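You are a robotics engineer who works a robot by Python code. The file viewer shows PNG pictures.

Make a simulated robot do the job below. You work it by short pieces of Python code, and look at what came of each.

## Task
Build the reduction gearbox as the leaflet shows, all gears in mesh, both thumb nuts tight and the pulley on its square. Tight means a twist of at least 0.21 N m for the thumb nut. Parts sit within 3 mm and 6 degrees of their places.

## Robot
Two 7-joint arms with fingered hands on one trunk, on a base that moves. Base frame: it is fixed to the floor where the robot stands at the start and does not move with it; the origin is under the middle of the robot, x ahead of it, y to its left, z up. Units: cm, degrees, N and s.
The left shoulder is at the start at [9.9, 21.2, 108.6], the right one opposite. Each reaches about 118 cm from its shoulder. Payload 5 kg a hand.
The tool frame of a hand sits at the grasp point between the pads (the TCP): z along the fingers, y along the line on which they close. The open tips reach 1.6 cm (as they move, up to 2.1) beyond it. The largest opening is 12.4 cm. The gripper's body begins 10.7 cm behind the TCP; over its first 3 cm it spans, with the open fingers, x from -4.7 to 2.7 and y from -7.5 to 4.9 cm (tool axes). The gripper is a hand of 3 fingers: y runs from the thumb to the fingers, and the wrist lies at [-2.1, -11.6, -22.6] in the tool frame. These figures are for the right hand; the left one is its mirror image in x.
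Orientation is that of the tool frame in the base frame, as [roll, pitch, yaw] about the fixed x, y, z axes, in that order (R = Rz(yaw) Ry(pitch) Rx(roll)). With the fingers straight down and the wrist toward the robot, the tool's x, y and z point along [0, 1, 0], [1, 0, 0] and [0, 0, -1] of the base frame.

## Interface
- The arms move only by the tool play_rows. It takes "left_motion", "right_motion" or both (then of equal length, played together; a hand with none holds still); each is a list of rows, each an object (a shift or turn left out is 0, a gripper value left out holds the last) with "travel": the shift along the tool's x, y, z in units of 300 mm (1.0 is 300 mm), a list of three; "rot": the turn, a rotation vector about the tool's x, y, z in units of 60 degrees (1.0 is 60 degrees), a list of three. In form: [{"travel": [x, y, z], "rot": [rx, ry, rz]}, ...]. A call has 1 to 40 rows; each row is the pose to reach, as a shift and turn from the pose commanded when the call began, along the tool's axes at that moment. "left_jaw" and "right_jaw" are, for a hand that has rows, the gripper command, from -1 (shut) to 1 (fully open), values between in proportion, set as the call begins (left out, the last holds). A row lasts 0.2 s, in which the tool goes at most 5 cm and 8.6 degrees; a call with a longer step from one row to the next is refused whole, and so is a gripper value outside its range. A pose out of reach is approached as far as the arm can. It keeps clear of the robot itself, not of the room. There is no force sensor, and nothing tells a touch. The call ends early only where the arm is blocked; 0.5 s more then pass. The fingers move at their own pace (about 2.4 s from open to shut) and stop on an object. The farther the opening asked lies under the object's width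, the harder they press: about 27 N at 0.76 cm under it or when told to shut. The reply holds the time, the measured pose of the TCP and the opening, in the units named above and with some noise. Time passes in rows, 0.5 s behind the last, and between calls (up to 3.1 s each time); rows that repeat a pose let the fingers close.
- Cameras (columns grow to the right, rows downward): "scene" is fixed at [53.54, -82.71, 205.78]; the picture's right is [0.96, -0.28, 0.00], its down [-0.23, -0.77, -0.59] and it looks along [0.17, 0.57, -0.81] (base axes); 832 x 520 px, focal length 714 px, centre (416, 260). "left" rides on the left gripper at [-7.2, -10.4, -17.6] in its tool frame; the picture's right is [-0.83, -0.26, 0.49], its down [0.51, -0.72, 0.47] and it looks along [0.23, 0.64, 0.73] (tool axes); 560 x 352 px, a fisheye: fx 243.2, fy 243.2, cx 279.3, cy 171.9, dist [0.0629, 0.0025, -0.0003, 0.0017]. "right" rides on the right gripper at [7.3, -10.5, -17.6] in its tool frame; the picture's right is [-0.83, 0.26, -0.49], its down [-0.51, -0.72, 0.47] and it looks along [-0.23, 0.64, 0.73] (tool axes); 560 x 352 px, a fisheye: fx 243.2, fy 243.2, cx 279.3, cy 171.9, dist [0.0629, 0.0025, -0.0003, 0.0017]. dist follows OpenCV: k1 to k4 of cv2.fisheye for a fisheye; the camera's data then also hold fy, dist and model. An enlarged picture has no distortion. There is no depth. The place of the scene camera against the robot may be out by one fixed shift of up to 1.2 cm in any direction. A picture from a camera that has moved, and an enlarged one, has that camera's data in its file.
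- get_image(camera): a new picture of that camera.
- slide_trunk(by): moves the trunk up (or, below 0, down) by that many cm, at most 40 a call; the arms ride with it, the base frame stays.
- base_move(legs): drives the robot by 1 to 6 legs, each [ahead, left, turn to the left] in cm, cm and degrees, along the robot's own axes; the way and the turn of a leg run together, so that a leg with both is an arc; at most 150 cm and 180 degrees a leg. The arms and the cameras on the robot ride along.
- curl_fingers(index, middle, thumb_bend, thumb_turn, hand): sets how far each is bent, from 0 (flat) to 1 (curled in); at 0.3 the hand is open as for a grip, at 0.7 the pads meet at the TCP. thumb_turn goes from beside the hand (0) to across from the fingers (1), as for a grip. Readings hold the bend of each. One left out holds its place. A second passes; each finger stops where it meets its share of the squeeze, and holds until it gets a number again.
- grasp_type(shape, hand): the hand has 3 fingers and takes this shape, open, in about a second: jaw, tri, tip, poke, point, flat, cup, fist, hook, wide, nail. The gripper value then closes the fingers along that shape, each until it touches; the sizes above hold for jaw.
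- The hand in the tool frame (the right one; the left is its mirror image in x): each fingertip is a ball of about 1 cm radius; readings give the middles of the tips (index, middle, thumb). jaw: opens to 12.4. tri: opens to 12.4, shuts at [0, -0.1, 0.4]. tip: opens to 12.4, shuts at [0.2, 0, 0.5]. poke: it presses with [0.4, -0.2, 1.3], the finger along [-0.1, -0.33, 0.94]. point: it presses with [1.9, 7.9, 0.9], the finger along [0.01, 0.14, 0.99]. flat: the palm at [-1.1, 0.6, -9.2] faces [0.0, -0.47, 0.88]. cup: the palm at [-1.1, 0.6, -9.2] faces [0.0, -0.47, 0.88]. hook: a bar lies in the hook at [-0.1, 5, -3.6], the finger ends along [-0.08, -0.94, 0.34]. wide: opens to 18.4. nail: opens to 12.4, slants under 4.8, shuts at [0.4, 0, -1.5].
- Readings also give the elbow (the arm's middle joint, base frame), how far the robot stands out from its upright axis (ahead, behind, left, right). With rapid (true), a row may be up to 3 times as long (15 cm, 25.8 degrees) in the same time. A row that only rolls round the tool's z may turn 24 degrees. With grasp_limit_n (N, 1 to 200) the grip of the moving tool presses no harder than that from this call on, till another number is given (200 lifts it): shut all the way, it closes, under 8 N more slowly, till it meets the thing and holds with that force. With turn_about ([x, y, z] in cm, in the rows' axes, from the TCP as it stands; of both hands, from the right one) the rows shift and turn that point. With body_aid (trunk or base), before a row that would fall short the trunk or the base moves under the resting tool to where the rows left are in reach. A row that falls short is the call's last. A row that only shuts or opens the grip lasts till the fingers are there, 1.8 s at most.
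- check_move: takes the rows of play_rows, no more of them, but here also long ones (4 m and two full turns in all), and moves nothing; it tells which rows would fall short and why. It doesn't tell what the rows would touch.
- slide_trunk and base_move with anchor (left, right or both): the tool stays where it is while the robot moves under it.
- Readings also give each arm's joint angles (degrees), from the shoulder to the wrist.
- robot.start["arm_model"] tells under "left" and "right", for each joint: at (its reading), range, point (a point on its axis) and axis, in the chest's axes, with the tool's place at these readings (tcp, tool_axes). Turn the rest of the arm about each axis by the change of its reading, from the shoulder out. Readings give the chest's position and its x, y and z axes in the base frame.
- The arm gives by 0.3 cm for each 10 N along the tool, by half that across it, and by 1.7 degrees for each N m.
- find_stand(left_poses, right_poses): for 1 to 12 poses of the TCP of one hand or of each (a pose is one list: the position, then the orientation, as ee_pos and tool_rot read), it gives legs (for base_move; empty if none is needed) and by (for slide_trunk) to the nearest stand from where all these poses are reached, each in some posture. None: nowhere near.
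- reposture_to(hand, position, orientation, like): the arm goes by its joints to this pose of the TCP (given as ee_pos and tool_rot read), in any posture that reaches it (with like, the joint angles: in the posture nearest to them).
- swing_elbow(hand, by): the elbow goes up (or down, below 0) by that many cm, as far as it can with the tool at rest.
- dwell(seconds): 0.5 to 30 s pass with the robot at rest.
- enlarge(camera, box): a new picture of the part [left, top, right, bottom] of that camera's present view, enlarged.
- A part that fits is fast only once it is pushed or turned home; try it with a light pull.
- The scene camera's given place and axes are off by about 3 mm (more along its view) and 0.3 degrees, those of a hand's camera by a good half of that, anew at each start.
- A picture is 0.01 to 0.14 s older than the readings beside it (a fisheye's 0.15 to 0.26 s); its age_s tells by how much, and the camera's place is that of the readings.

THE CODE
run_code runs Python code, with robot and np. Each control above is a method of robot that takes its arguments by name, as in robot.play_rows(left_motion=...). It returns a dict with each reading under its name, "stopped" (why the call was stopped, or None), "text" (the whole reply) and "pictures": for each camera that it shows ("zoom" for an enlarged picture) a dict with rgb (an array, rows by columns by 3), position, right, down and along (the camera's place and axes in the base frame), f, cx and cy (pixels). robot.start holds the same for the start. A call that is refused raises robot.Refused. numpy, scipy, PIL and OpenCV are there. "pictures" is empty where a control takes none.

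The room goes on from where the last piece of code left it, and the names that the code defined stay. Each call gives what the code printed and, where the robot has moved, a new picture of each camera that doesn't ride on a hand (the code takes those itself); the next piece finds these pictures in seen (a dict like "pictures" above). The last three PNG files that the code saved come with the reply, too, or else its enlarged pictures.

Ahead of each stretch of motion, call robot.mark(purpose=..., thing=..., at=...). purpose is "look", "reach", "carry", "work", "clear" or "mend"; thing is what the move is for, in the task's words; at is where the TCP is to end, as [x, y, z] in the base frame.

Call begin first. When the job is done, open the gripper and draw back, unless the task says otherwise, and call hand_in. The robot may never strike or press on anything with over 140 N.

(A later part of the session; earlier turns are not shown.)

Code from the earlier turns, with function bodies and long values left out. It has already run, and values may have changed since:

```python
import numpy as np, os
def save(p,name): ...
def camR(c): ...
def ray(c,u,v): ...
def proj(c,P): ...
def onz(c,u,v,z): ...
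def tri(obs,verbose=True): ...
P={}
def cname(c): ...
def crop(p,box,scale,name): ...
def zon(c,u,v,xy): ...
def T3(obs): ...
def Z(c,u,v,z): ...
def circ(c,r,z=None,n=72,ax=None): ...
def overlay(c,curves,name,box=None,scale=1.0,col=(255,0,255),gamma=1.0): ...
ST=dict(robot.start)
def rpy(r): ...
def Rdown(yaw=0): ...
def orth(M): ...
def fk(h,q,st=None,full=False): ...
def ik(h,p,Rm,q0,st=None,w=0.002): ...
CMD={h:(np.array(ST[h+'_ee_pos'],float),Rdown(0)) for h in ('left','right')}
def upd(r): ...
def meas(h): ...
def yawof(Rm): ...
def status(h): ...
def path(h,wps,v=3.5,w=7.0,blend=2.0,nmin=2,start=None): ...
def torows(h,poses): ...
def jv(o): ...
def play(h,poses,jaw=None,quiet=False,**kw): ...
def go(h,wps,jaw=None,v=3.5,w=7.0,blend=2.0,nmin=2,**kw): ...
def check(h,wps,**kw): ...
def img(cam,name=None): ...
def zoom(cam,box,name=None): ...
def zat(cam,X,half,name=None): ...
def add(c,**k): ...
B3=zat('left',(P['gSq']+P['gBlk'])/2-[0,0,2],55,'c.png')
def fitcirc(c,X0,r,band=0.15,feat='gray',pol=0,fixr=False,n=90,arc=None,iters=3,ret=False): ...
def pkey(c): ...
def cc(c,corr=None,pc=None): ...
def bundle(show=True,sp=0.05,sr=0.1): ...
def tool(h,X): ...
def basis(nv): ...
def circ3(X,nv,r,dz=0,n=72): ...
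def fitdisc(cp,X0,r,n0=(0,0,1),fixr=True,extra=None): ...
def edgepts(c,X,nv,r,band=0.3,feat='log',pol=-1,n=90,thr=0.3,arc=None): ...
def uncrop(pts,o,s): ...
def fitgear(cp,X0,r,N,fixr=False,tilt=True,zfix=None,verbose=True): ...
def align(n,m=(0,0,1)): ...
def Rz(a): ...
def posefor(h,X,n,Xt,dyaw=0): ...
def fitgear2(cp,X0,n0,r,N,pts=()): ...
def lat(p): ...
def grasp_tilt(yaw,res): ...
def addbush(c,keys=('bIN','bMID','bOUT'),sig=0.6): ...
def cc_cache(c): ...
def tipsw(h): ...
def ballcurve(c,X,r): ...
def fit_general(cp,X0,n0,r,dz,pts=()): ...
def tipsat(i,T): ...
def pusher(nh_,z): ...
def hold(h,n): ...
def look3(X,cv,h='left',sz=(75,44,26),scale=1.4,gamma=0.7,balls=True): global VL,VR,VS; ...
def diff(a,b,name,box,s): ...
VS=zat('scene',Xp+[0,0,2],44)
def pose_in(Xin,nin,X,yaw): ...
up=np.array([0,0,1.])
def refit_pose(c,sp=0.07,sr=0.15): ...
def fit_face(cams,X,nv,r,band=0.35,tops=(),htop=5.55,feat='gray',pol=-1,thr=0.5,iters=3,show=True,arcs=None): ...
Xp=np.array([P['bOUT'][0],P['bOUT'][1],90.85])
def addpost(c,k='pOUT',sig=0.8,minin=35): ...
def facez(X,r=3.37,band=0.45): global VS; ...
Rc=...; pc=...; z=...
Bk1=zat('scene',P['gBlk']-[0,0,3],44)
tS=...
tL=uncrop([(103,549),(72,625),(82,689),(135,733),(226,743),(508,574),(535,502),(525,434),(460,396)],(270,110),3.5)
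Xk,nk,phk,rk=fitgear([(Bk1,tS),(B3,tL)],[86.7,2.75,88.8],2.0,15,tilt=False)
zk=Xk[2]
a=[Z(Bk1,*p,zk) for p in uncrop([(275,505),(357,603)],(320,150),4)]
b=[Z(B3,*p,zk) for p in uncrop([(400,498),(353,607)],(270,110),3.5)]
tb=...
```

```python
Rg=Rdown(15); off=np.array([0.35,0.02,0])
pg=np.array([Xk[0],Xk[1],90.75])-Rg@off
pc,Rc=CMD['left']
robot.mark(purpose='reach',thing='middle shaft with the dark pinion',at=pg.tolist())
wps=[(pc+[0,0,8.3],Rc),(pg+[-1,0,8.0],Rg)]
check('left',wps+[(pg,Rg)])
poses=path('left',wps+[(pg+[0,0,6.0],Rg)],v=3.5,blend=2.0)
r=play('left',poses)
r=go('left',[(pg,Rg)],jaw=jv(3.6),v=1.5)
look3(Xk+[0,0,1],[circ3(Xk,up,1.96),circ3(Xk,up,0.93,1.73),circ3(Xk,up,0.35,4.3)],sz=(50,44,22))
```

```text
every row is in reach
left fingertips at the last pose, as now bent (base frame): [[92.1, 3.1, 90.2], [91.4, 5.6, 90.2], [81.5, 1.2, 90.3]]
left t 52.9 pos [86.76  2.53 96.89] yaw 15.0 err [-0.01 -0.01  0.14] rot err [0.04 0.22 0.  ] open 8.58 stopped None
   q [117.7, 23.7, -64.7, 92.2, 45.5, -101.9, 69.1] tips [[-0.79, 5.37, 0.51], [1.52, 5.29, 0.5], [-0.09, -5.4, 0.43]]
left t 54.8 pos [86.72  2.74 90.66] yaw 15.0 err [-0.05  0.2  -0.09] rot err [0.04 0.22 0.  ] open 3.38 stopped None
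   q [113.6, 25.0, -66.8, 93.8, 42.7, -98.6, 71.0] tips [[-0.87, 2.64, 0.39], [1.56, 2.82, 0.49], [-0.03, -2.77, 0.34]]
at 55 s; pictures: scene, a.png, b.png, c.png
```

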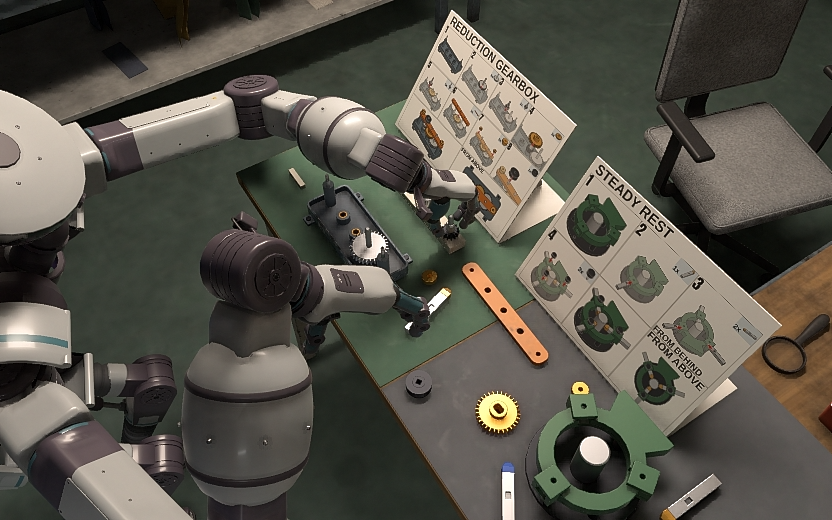

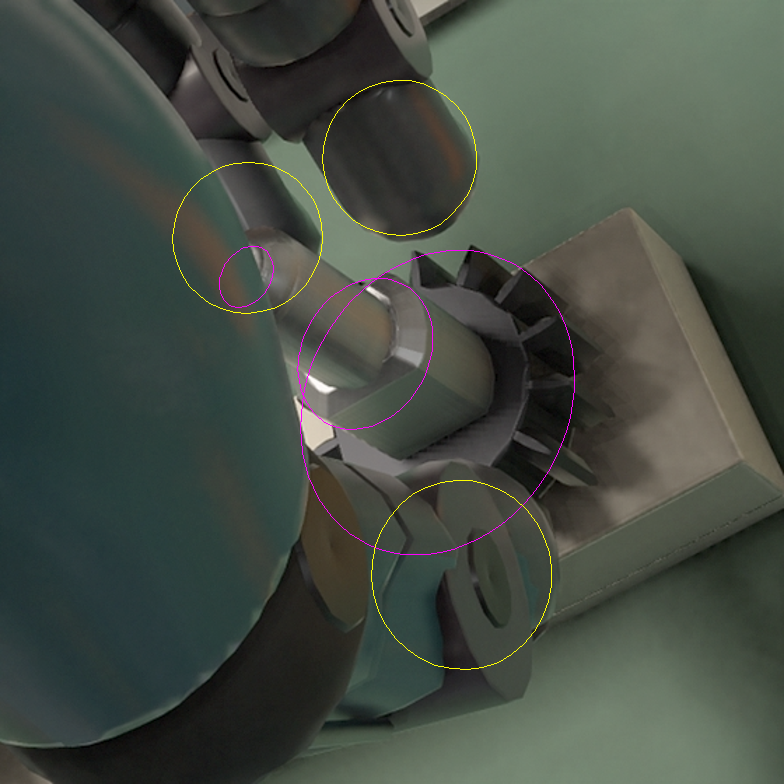

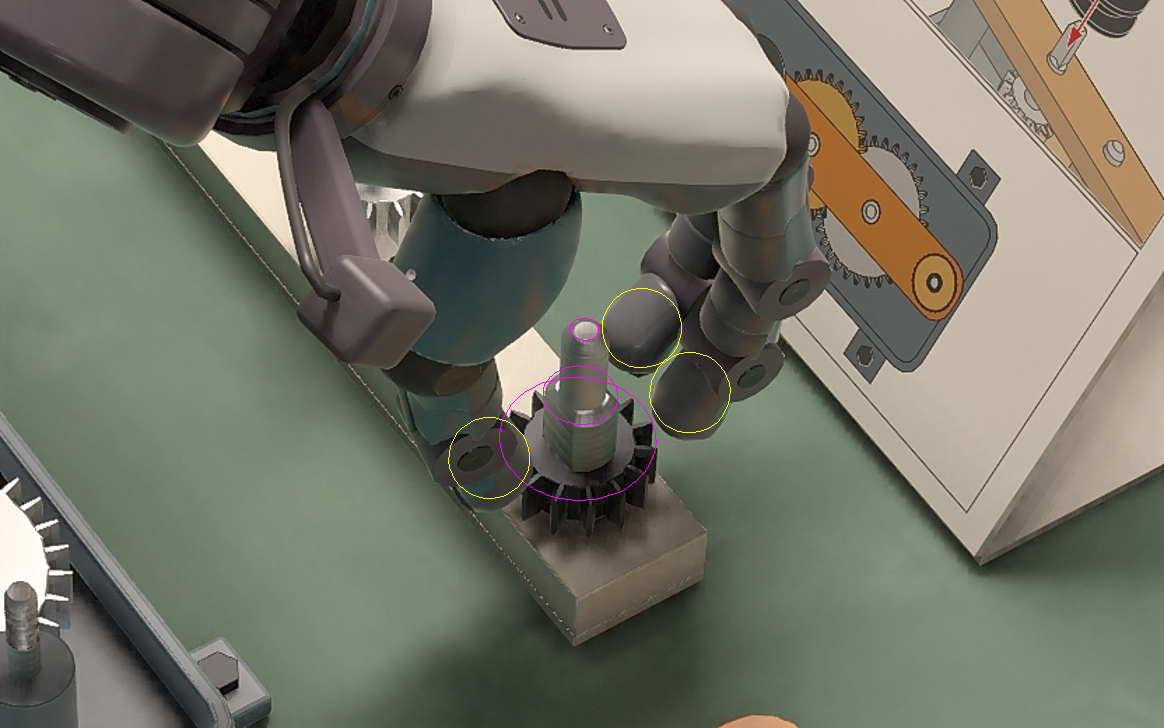

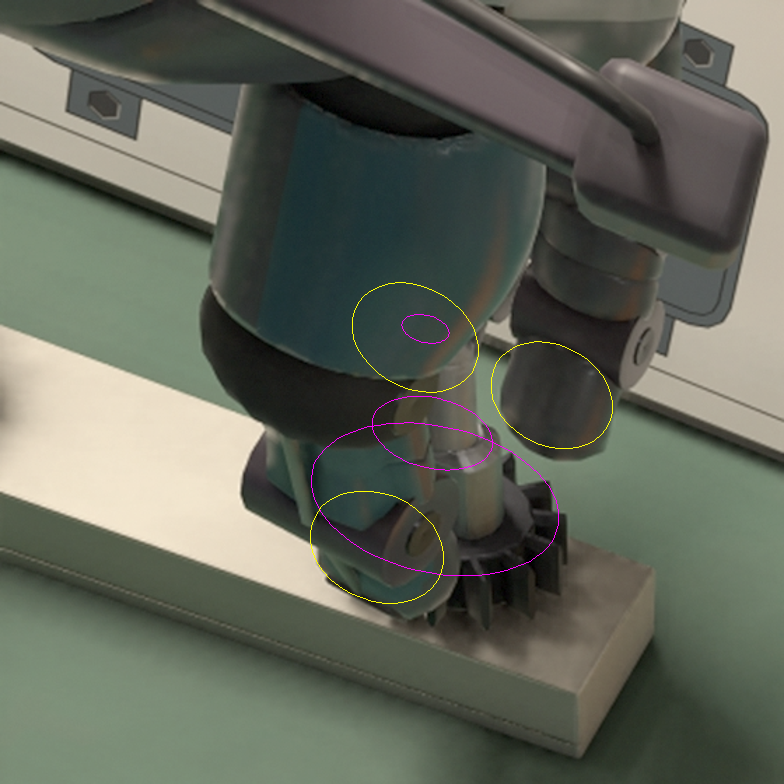

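```python
pc,Rc=CMD['left']
r=play('left',[(pc+np.array([0.03,-0.13,0.06]),Rc)]*2,jaw=jv(0.3),grasp_limit_n=18)
look3(Xk+[0,0,1],[circ3(Xk,up,1.96),circ3(Xk,up,0.35,4.3)],sz=(50,44,22))
```

```text
left t 55.6 pos [86.9   2.38 90.68] yaw 15.0 err [ 0.1  -0.03 -0.13] rot err [0.07 0.12 0.  ] open 1.22 stopped None
   q [113.7, 24.7, -66.8, 93.5, 42.7, -98.6, 70.9] tips [[-0.92, 1.47, 0.59], [1.58, 1.62, 0.5], [0.03, -1.85, 0.36]]
at 56 s; pictures: scene, a.png, b.png, c.png
```

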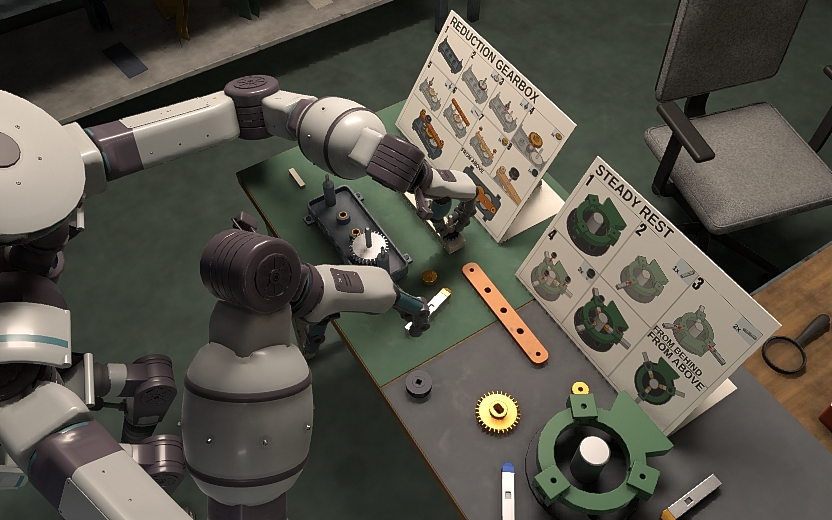

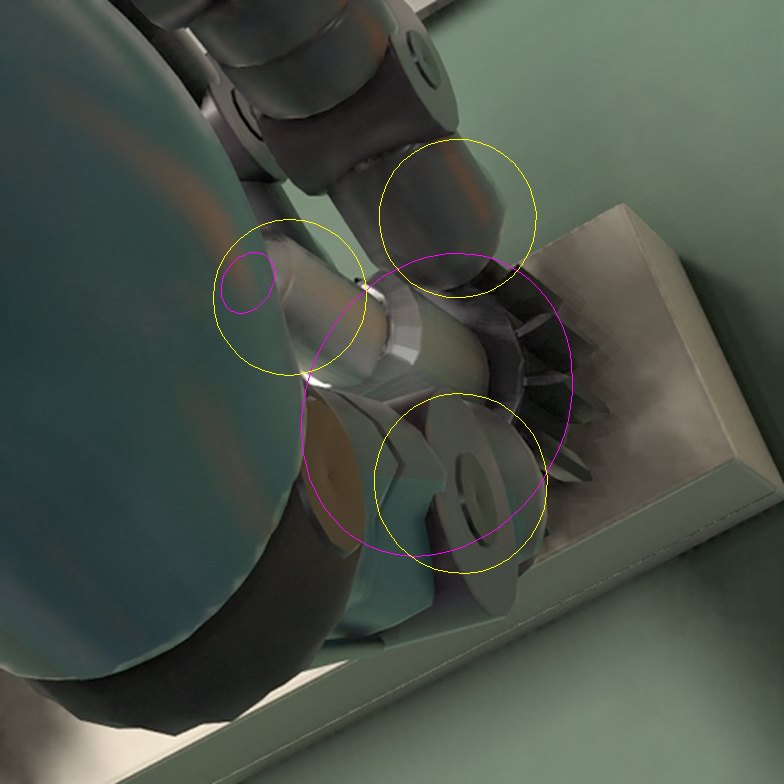

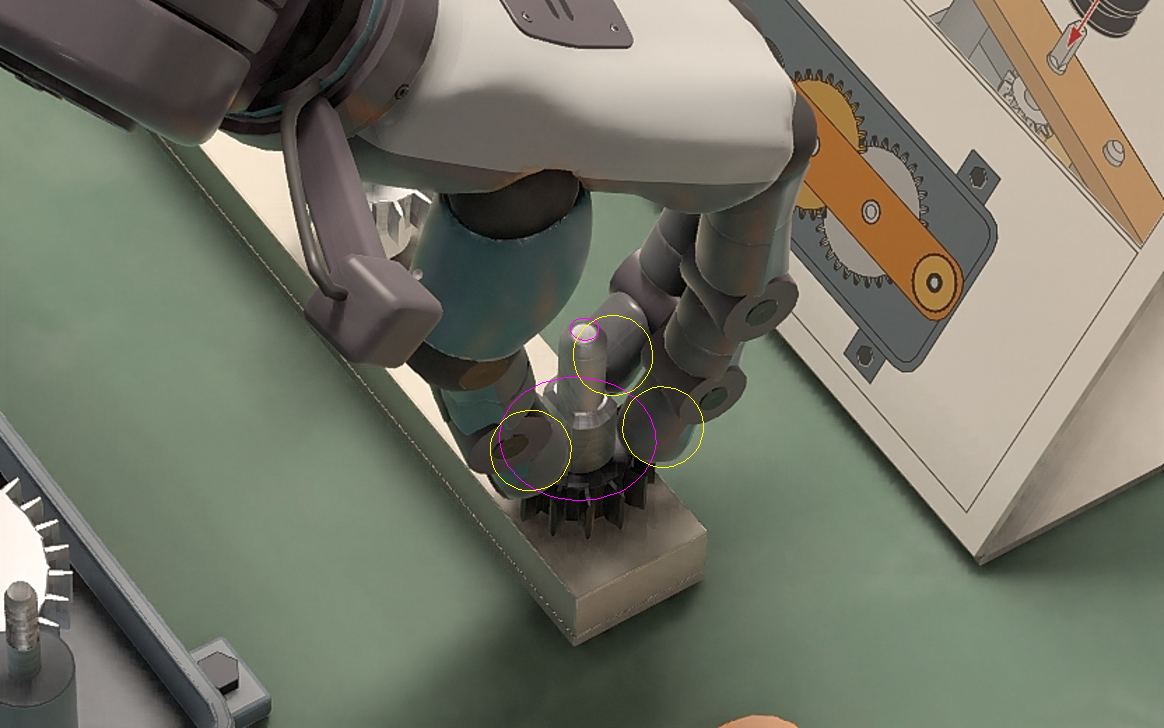

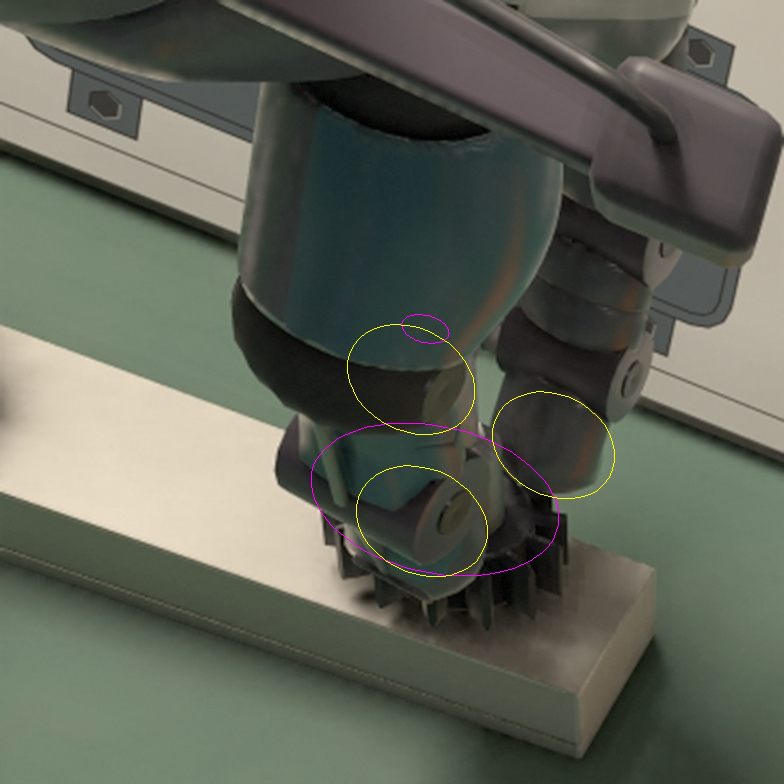

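```python
pc,Rc=CMD['left']
robot.mark(purpose='carry',thing='middle shaft with the dark pinion to the middle bush',at=[68.0,8.0,91.6])
Xin=Rc.T@(Xk-pc)
r=play('left',hold('left',2)+path('left',[(pc+[0,0,3.6],Rc)],v=1.0))
Xp=Xk+[0,0,3.5]
look3(Xp+[0,0,0.5],[circ3(Xp,up,1.96),circ3(Xp,up,0.35,4.3)],sz=(50,44,22),balls=False)
```

```text
left t 58.0 pos [86.77  2.4  94.48] yaw 15.0 err [-0.03 -0.01  0.07] rot err [0.04 0.22 0.  ] open 0.34 stopped None
   q [116.1, 24.2, -65.8, 92.8, 44.4, -100.4, 70.0] tips [[-0.87, 0.59, 0.41], [1.6, 1.11, 0.43], [0.06, -1.5, 0.36]]
at 58 s; pictures: scene, a.png, b.png, c.png
```

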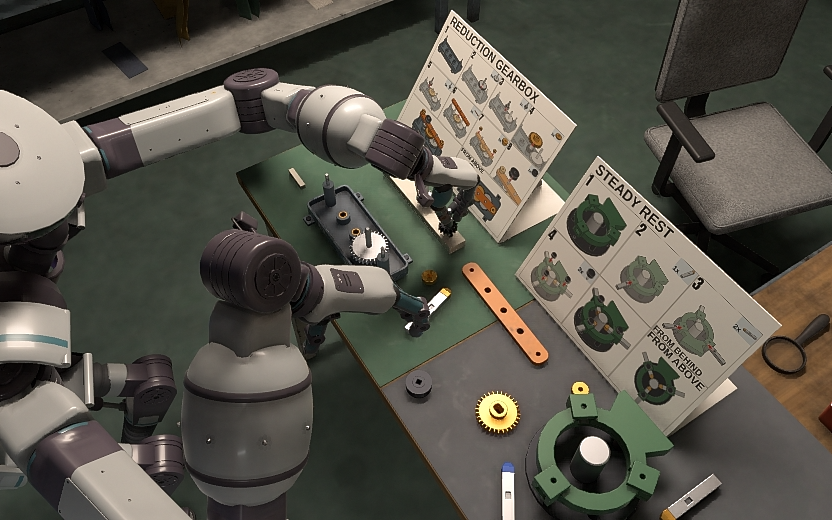

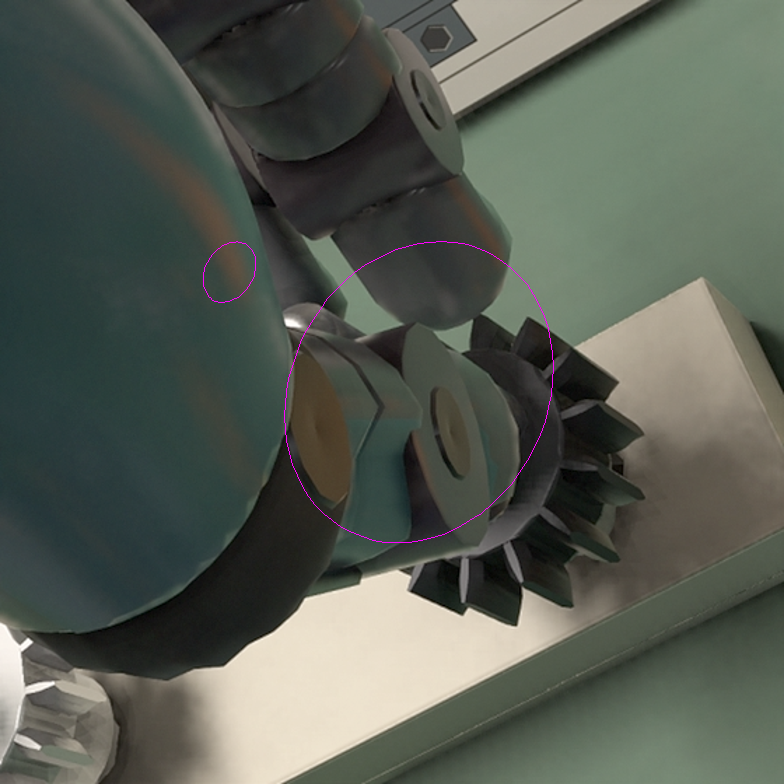

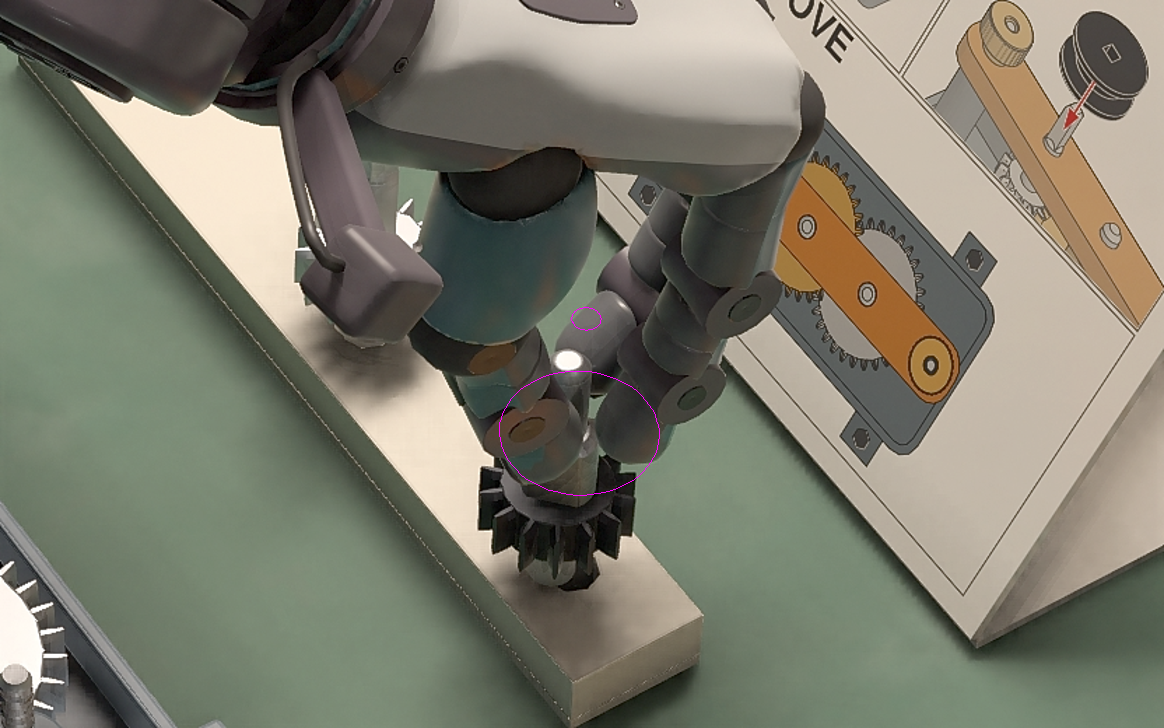

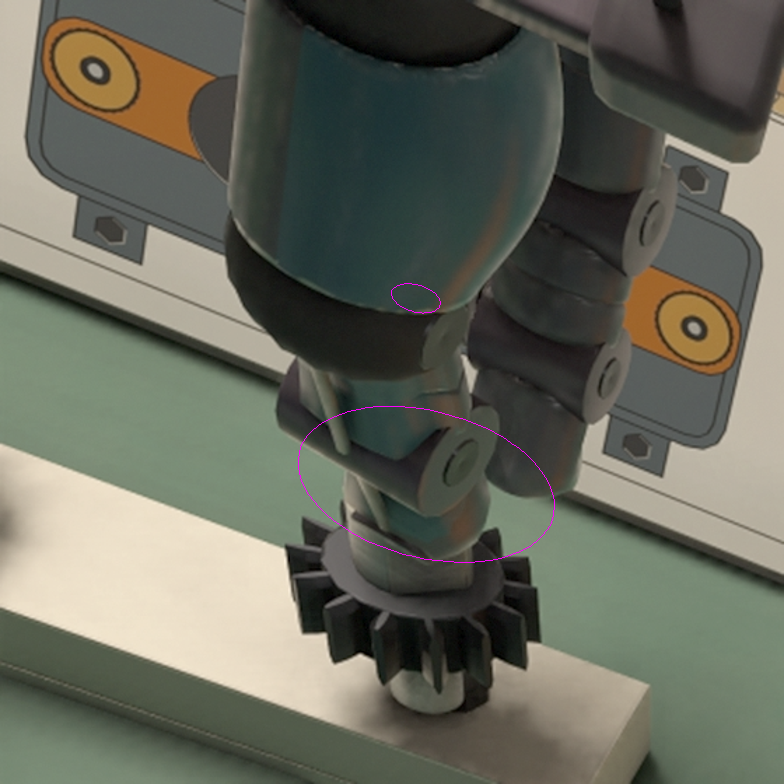

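```python
WL=zat('left',Xk+[0,0,2],40); WS=zat('scene',Xk+[0,0,2.5],44); WR=zat('right',Xk+[0,0,2],16)
overlay(WL,[],'a.png',scale=1.7,gamma=0.55)
overlay(WS,[],'b.png',(310,150,530,380),4.2,gamma=0.55)
overlay(WR,[],'c.png',scale=1.7,gamma=0.55)
print(tipsw('left'))
```

```text
[array([87.56,  1.71, 94.07]), array([87.43,  4.23, 94.05]), array([85.3 ,  2.07, 94.13])]
at 58 s; pictures: a.png, b.png, c.png
```

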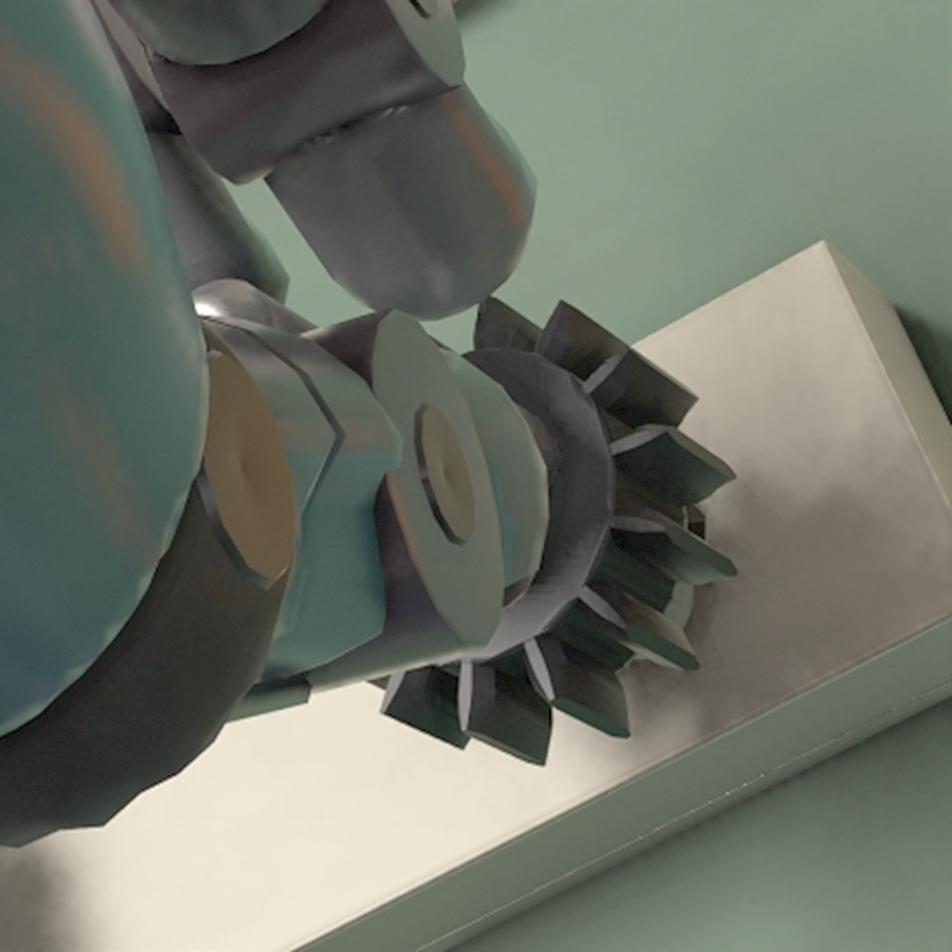

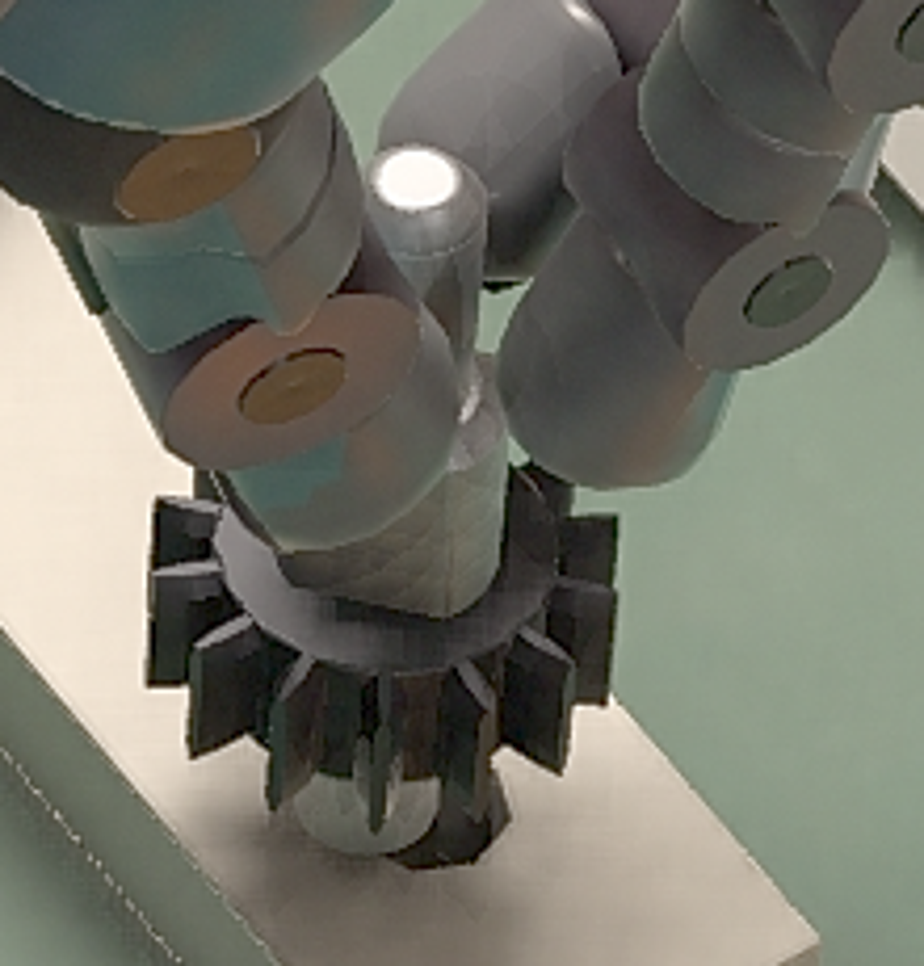

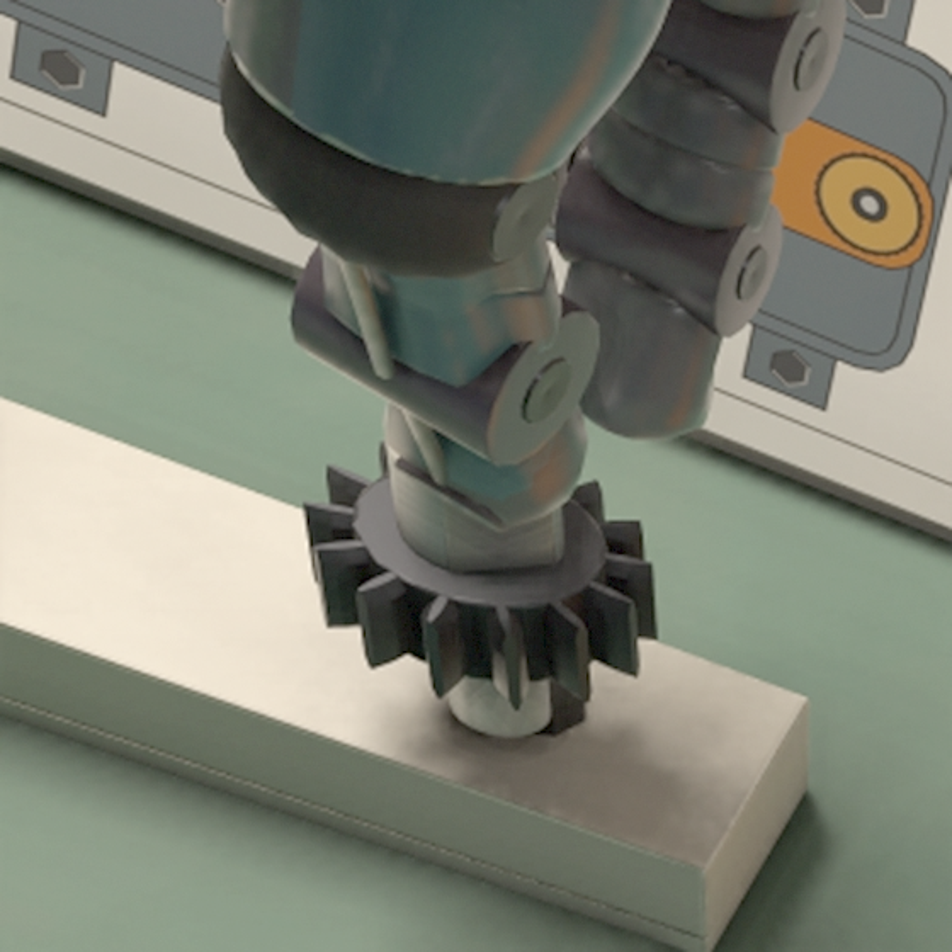

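```python
tS=uncrop([(158,497),(152,573),(193,649),(271,706),(381,735),(487,712),(571,661),(615,589),(618,516)],(310,150),4.2)
tL=uncrop([(480,299),(562,300),(629,348),(661,428),(660,528),(623,626),(552,698),(466,731),(385,711)],(0,0),1.7)
tR=uncrop([(329,465),(305,504),(318,548),(361,592),(430,626),(512,640),(587,628),(635,600),(651,562),(639,521),(597,481)],(0,0),1.7)
print('rack corner',T3([(WL,822/1.7,241/1.7),(WS,310+818/4.2,150+940/4.2),(WR,808/1.7,699/1.7)]))
Xq,nq,phq=fitgear2([(WS,tS),(WL,tL),(WR,tR)],[86.2,2.9,90.3],[0,0,1],1.96,14,[(WS,310+415/4.2,150+178/4.2,4.3)])
print('stub tip',Xq-3.3*nq,'top',Xq+4.3*nq,'hole',Xk)
print('in tool top',tool('left',Xq+4.3*nq),'at tips',tool('left',Xq+3.7*nq))
for t in tipsw('left'): d=t-Xq; print('height %.2f radial %.2f'%(np.dot(d,nq),np.linalg.norm(d-np.dot(d,nq)*nq)))
cv=[circ3(Xq,nq,1.96),circ3(Xq,nq,0.6,-3.15),circ3(Xq,nq,0.6,4.0),circ([Xk[0],Xk[1],87.05],0.65)]
overlay(WS,cv,'b.png',(310,150,530,380),4.2,gamma=0.55)
overlay(WR,cv,'c.png',scale=1.7,gamma=0.55)
```

```text
[89.51  0.56 87.13] [0.11 0.08 0.06]
rack corner [89.51  0.56 87.13]
centre [86.47  3.14 90.43] n [0.015, 0.071, 0.997] tilt 4.2 az 77.8 phase 19.6 rms 2.54
stub tip [86.42  2.91 87.14] top [86.53  3.45 94.72] hole [86.7   2.89 89.07]
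in tool top [ 1.07  0.04 -0.24] at tips [1.03 0.02 0.36]
height 3.54 radial 1.98
height 3.70 radial 1.23
height 3.59 radial 1.80
at 58 s; pictures: b.png, c.png
```

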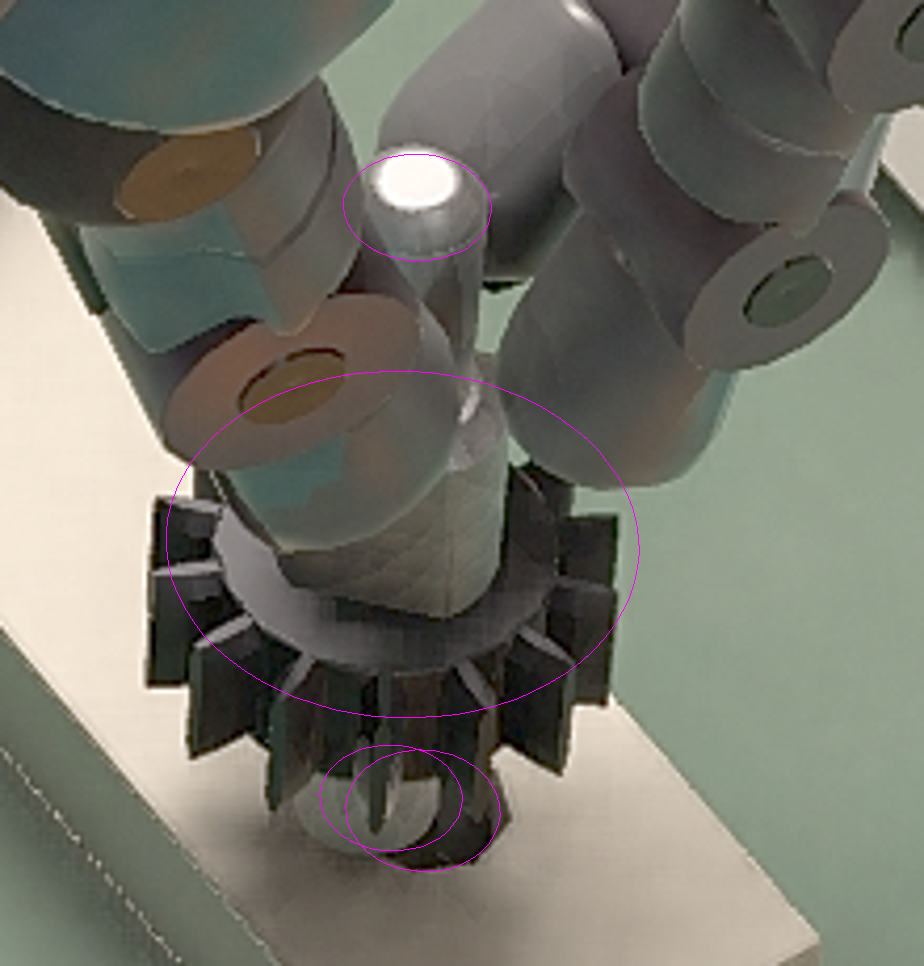

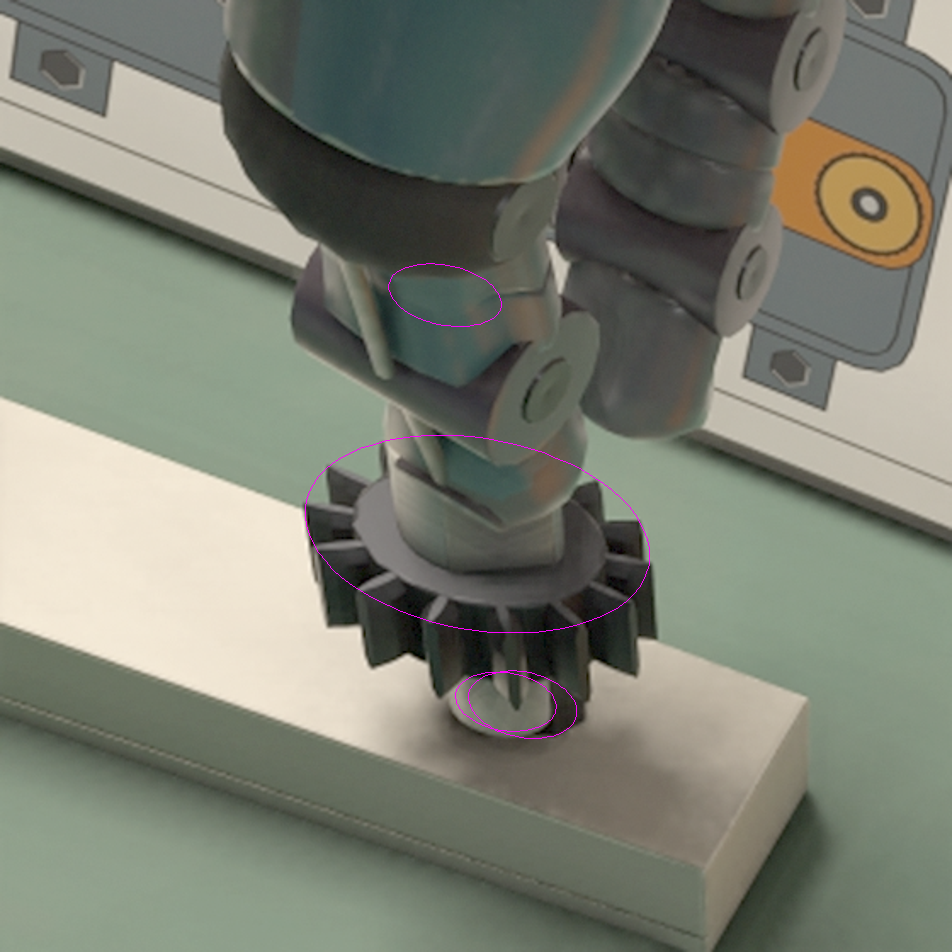

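```python
print(ST['left_bend'],ST['left_fingertips'],ST['left_opening'])
import inspect
print([m for m in dir(robot) if not m.startswith('_')])
fitgear2([(WS,tS)],Xq,nq,1.96,14,[(WS,310+415/4.2,150+178/4.2,4.3)])
fitgear2([(WL,tL)],Xq,nq,1.96,14)
fitgear2([(WR,tR)],Xq,nq,1.96,14)
# foot and hole as seen in the scene and right pictures
print('foot scene',Z(WS,310+367/4.2,150+800/4.2,87.25),'hole',Z(WS,310+432/4.2,150+808/4.2,87.08))
print('foot right',Z(WR,500/1.7,700/1.7,87.25),'hole',Z(WR,528/1.7,703/1.7,87.08))
print('top scene',Z(WS,310+415/4.2,150+178/4.2,94.7))
```

```text
[0.7, 0.69, 0.67, 1.0] [[-0.87, 0.59, 0.41], [1.6, 1.11, 0.43], [0.06, -1.5, 0.36]] 0.34
['Refused', 'start']
centre [85.73  1.59 92.49] n [0.039, 0.059, 0.997] tilt 4.1 az 56.2 phase 19.7 rms 0.94
centre [86.38  3.04 90.72] n [0.032, 0.085, 0.996] tilt 5.2 az 69.4 phase 20.0 rms 1.01
centre [86.07  2.79 90.93] n [0.029, 0.05, 0.998] tilt 3.3 az 60.0 phase 20.4 rms 1.06
foot scene [86.23  2.96 87.25] hole [86.78  2.85 87.08]
foot right [86.41  3.   87.25] hole [86.74  2.84 87.08]
top scene [86.53  3.48 94.7 ]
at 58 s; pictures: none, as the robot has not moved
```

```python
pc,Rc=CMD['left']
robot.mark(purpose='mend',thing='middle shaft that slipped in the fingers',at=(pc+[0,0,-0.8]).tolist())
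r=go('left',[(pc+[0,0.0,-0.8],Rc)],v=0.5)
r=robot.curl_fingers(middle=0.7,thumb_bend=0.7,hand='left'); upd(r); status('left'); print(ST['left_bend'])
def look_pinion():
    global WL,WS,WR
    WL=zat('left',Xk+[0,0,2],40); WS=zat('scene',Xk+[0,0,2.5],44); WR=zat('right',Xk+[0,0,2],16)
    overlay(WL,[],'a.png',scale=1.7,gamma=0.55)
    overlay(WS,[],'b.png',(310,150,530,380),4.2,gamma=0.55)
    overlay(WR,[],'c.png',scale=1.7,gamma=0.55)
look_pinion()
```

```text
left t 59.4 pos [86.61  2.56 93.59] yaw 15.0 err [-0.19  0.15 -0.02] rot err [0.04 0.22 0.  ] open 0.15 stopped None
   q [115.4, 24.5, -65.9, 93.4, 44.1, -100.3, 70.3] tips [[-0.77, 0.47, 0.51], [1.53, 0.98, 0.5], [0.0, -1.49, 0.5]]
left t 60.3 pos [86.63  2.42 93.69] yaw 14.9 err [-0.17  0.01  0.08] rot err [ 0.05  0.22 -0.1 ] open 0.32 stopped None
   q [115.5, 24.4, -65.9, 93.3, 44.1, -100.2, 70.2] tips [[-0.81, 0.69, 0.51], [1.6, 1.08, 0.54], [0.02, -1.06, 0.36]]
[0.7, 0.69, 0.7, 1.0]
at 60 s; pictures: scene, a.png, b.png, c.png
```

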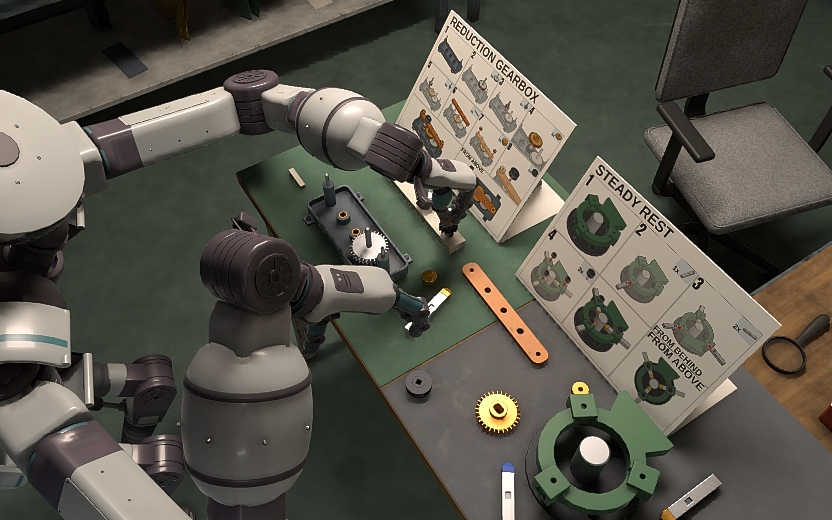

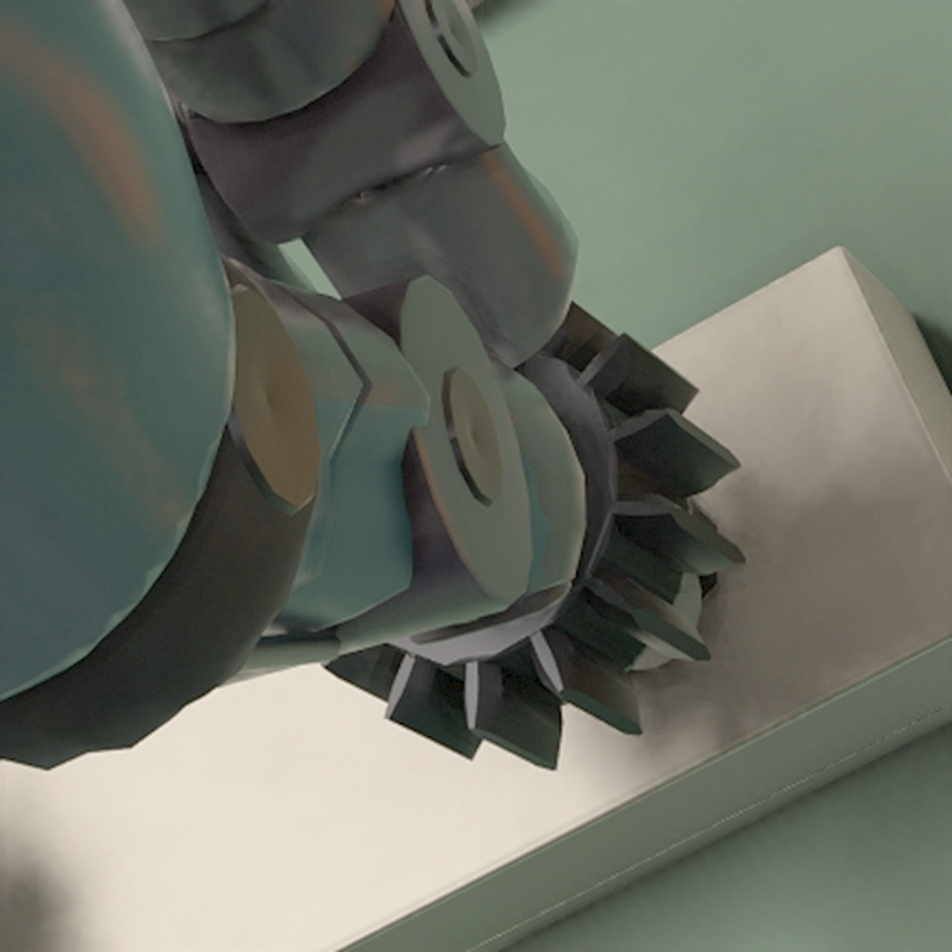

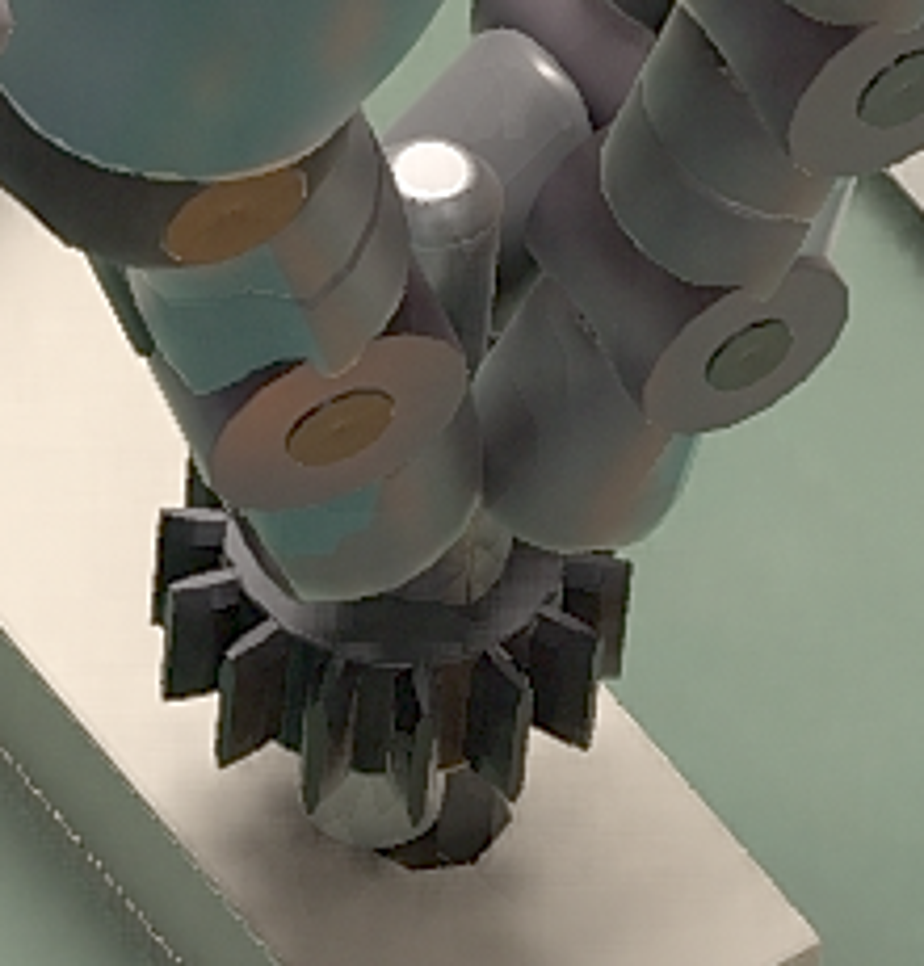

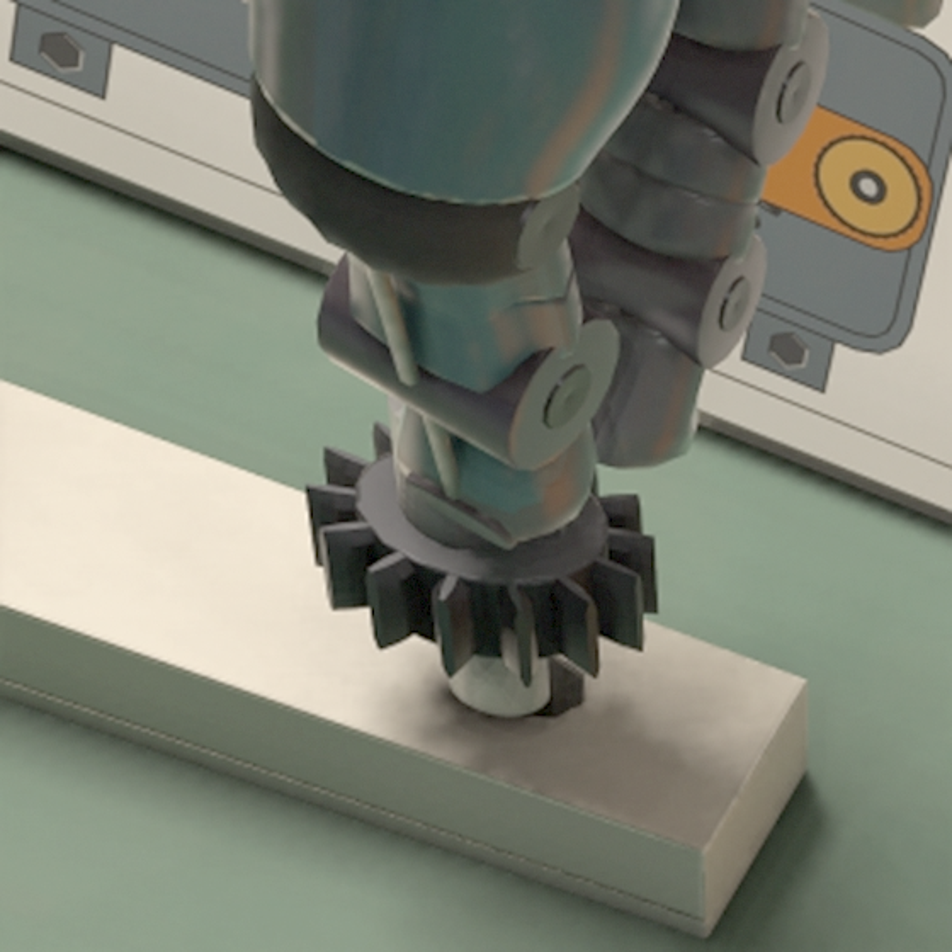

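```python
top=Z(WS,310+432/4.2,150+168/4.2,94.72); foot=np.array([86.3,3.0,87.12]); nq=(top-foot)/np.linalg.norm(top-foot); print(top,nq)
Hk=np.array([86.72,2.79,0])
gp=foot+nq*6.05
tg=posefor('left',gp,nq,[Hk[0],Hk[1],gp[2]+0.5])
pc,Rc=CMD['left']
r=go('left',[(pc+[0,0,0.45],Rc),tg],v=0.35,w=2.0,blend=0.15)
look_pinion()
```

```text
[86.69  3.53 94.72] [0.05 0.07 1.  ]
left t 62.2 pos [86.73  1.72 94.03] yaw 15.0 err [-0.16 -0.03 -0.02] rot err [-0.19  0.01  0.1 ] open 0.32 stopped None
   q [116.9, 23.4, -68.8, 94.1, 40.6, -101.2, 71.1] tips [[-0.81, 0.69, 0.51], [1.6, 1.08, 0.54], [-0.08, -1.09, 0.43]]
at 62 s; pictures: scene, a.png, b.png, c.png
```

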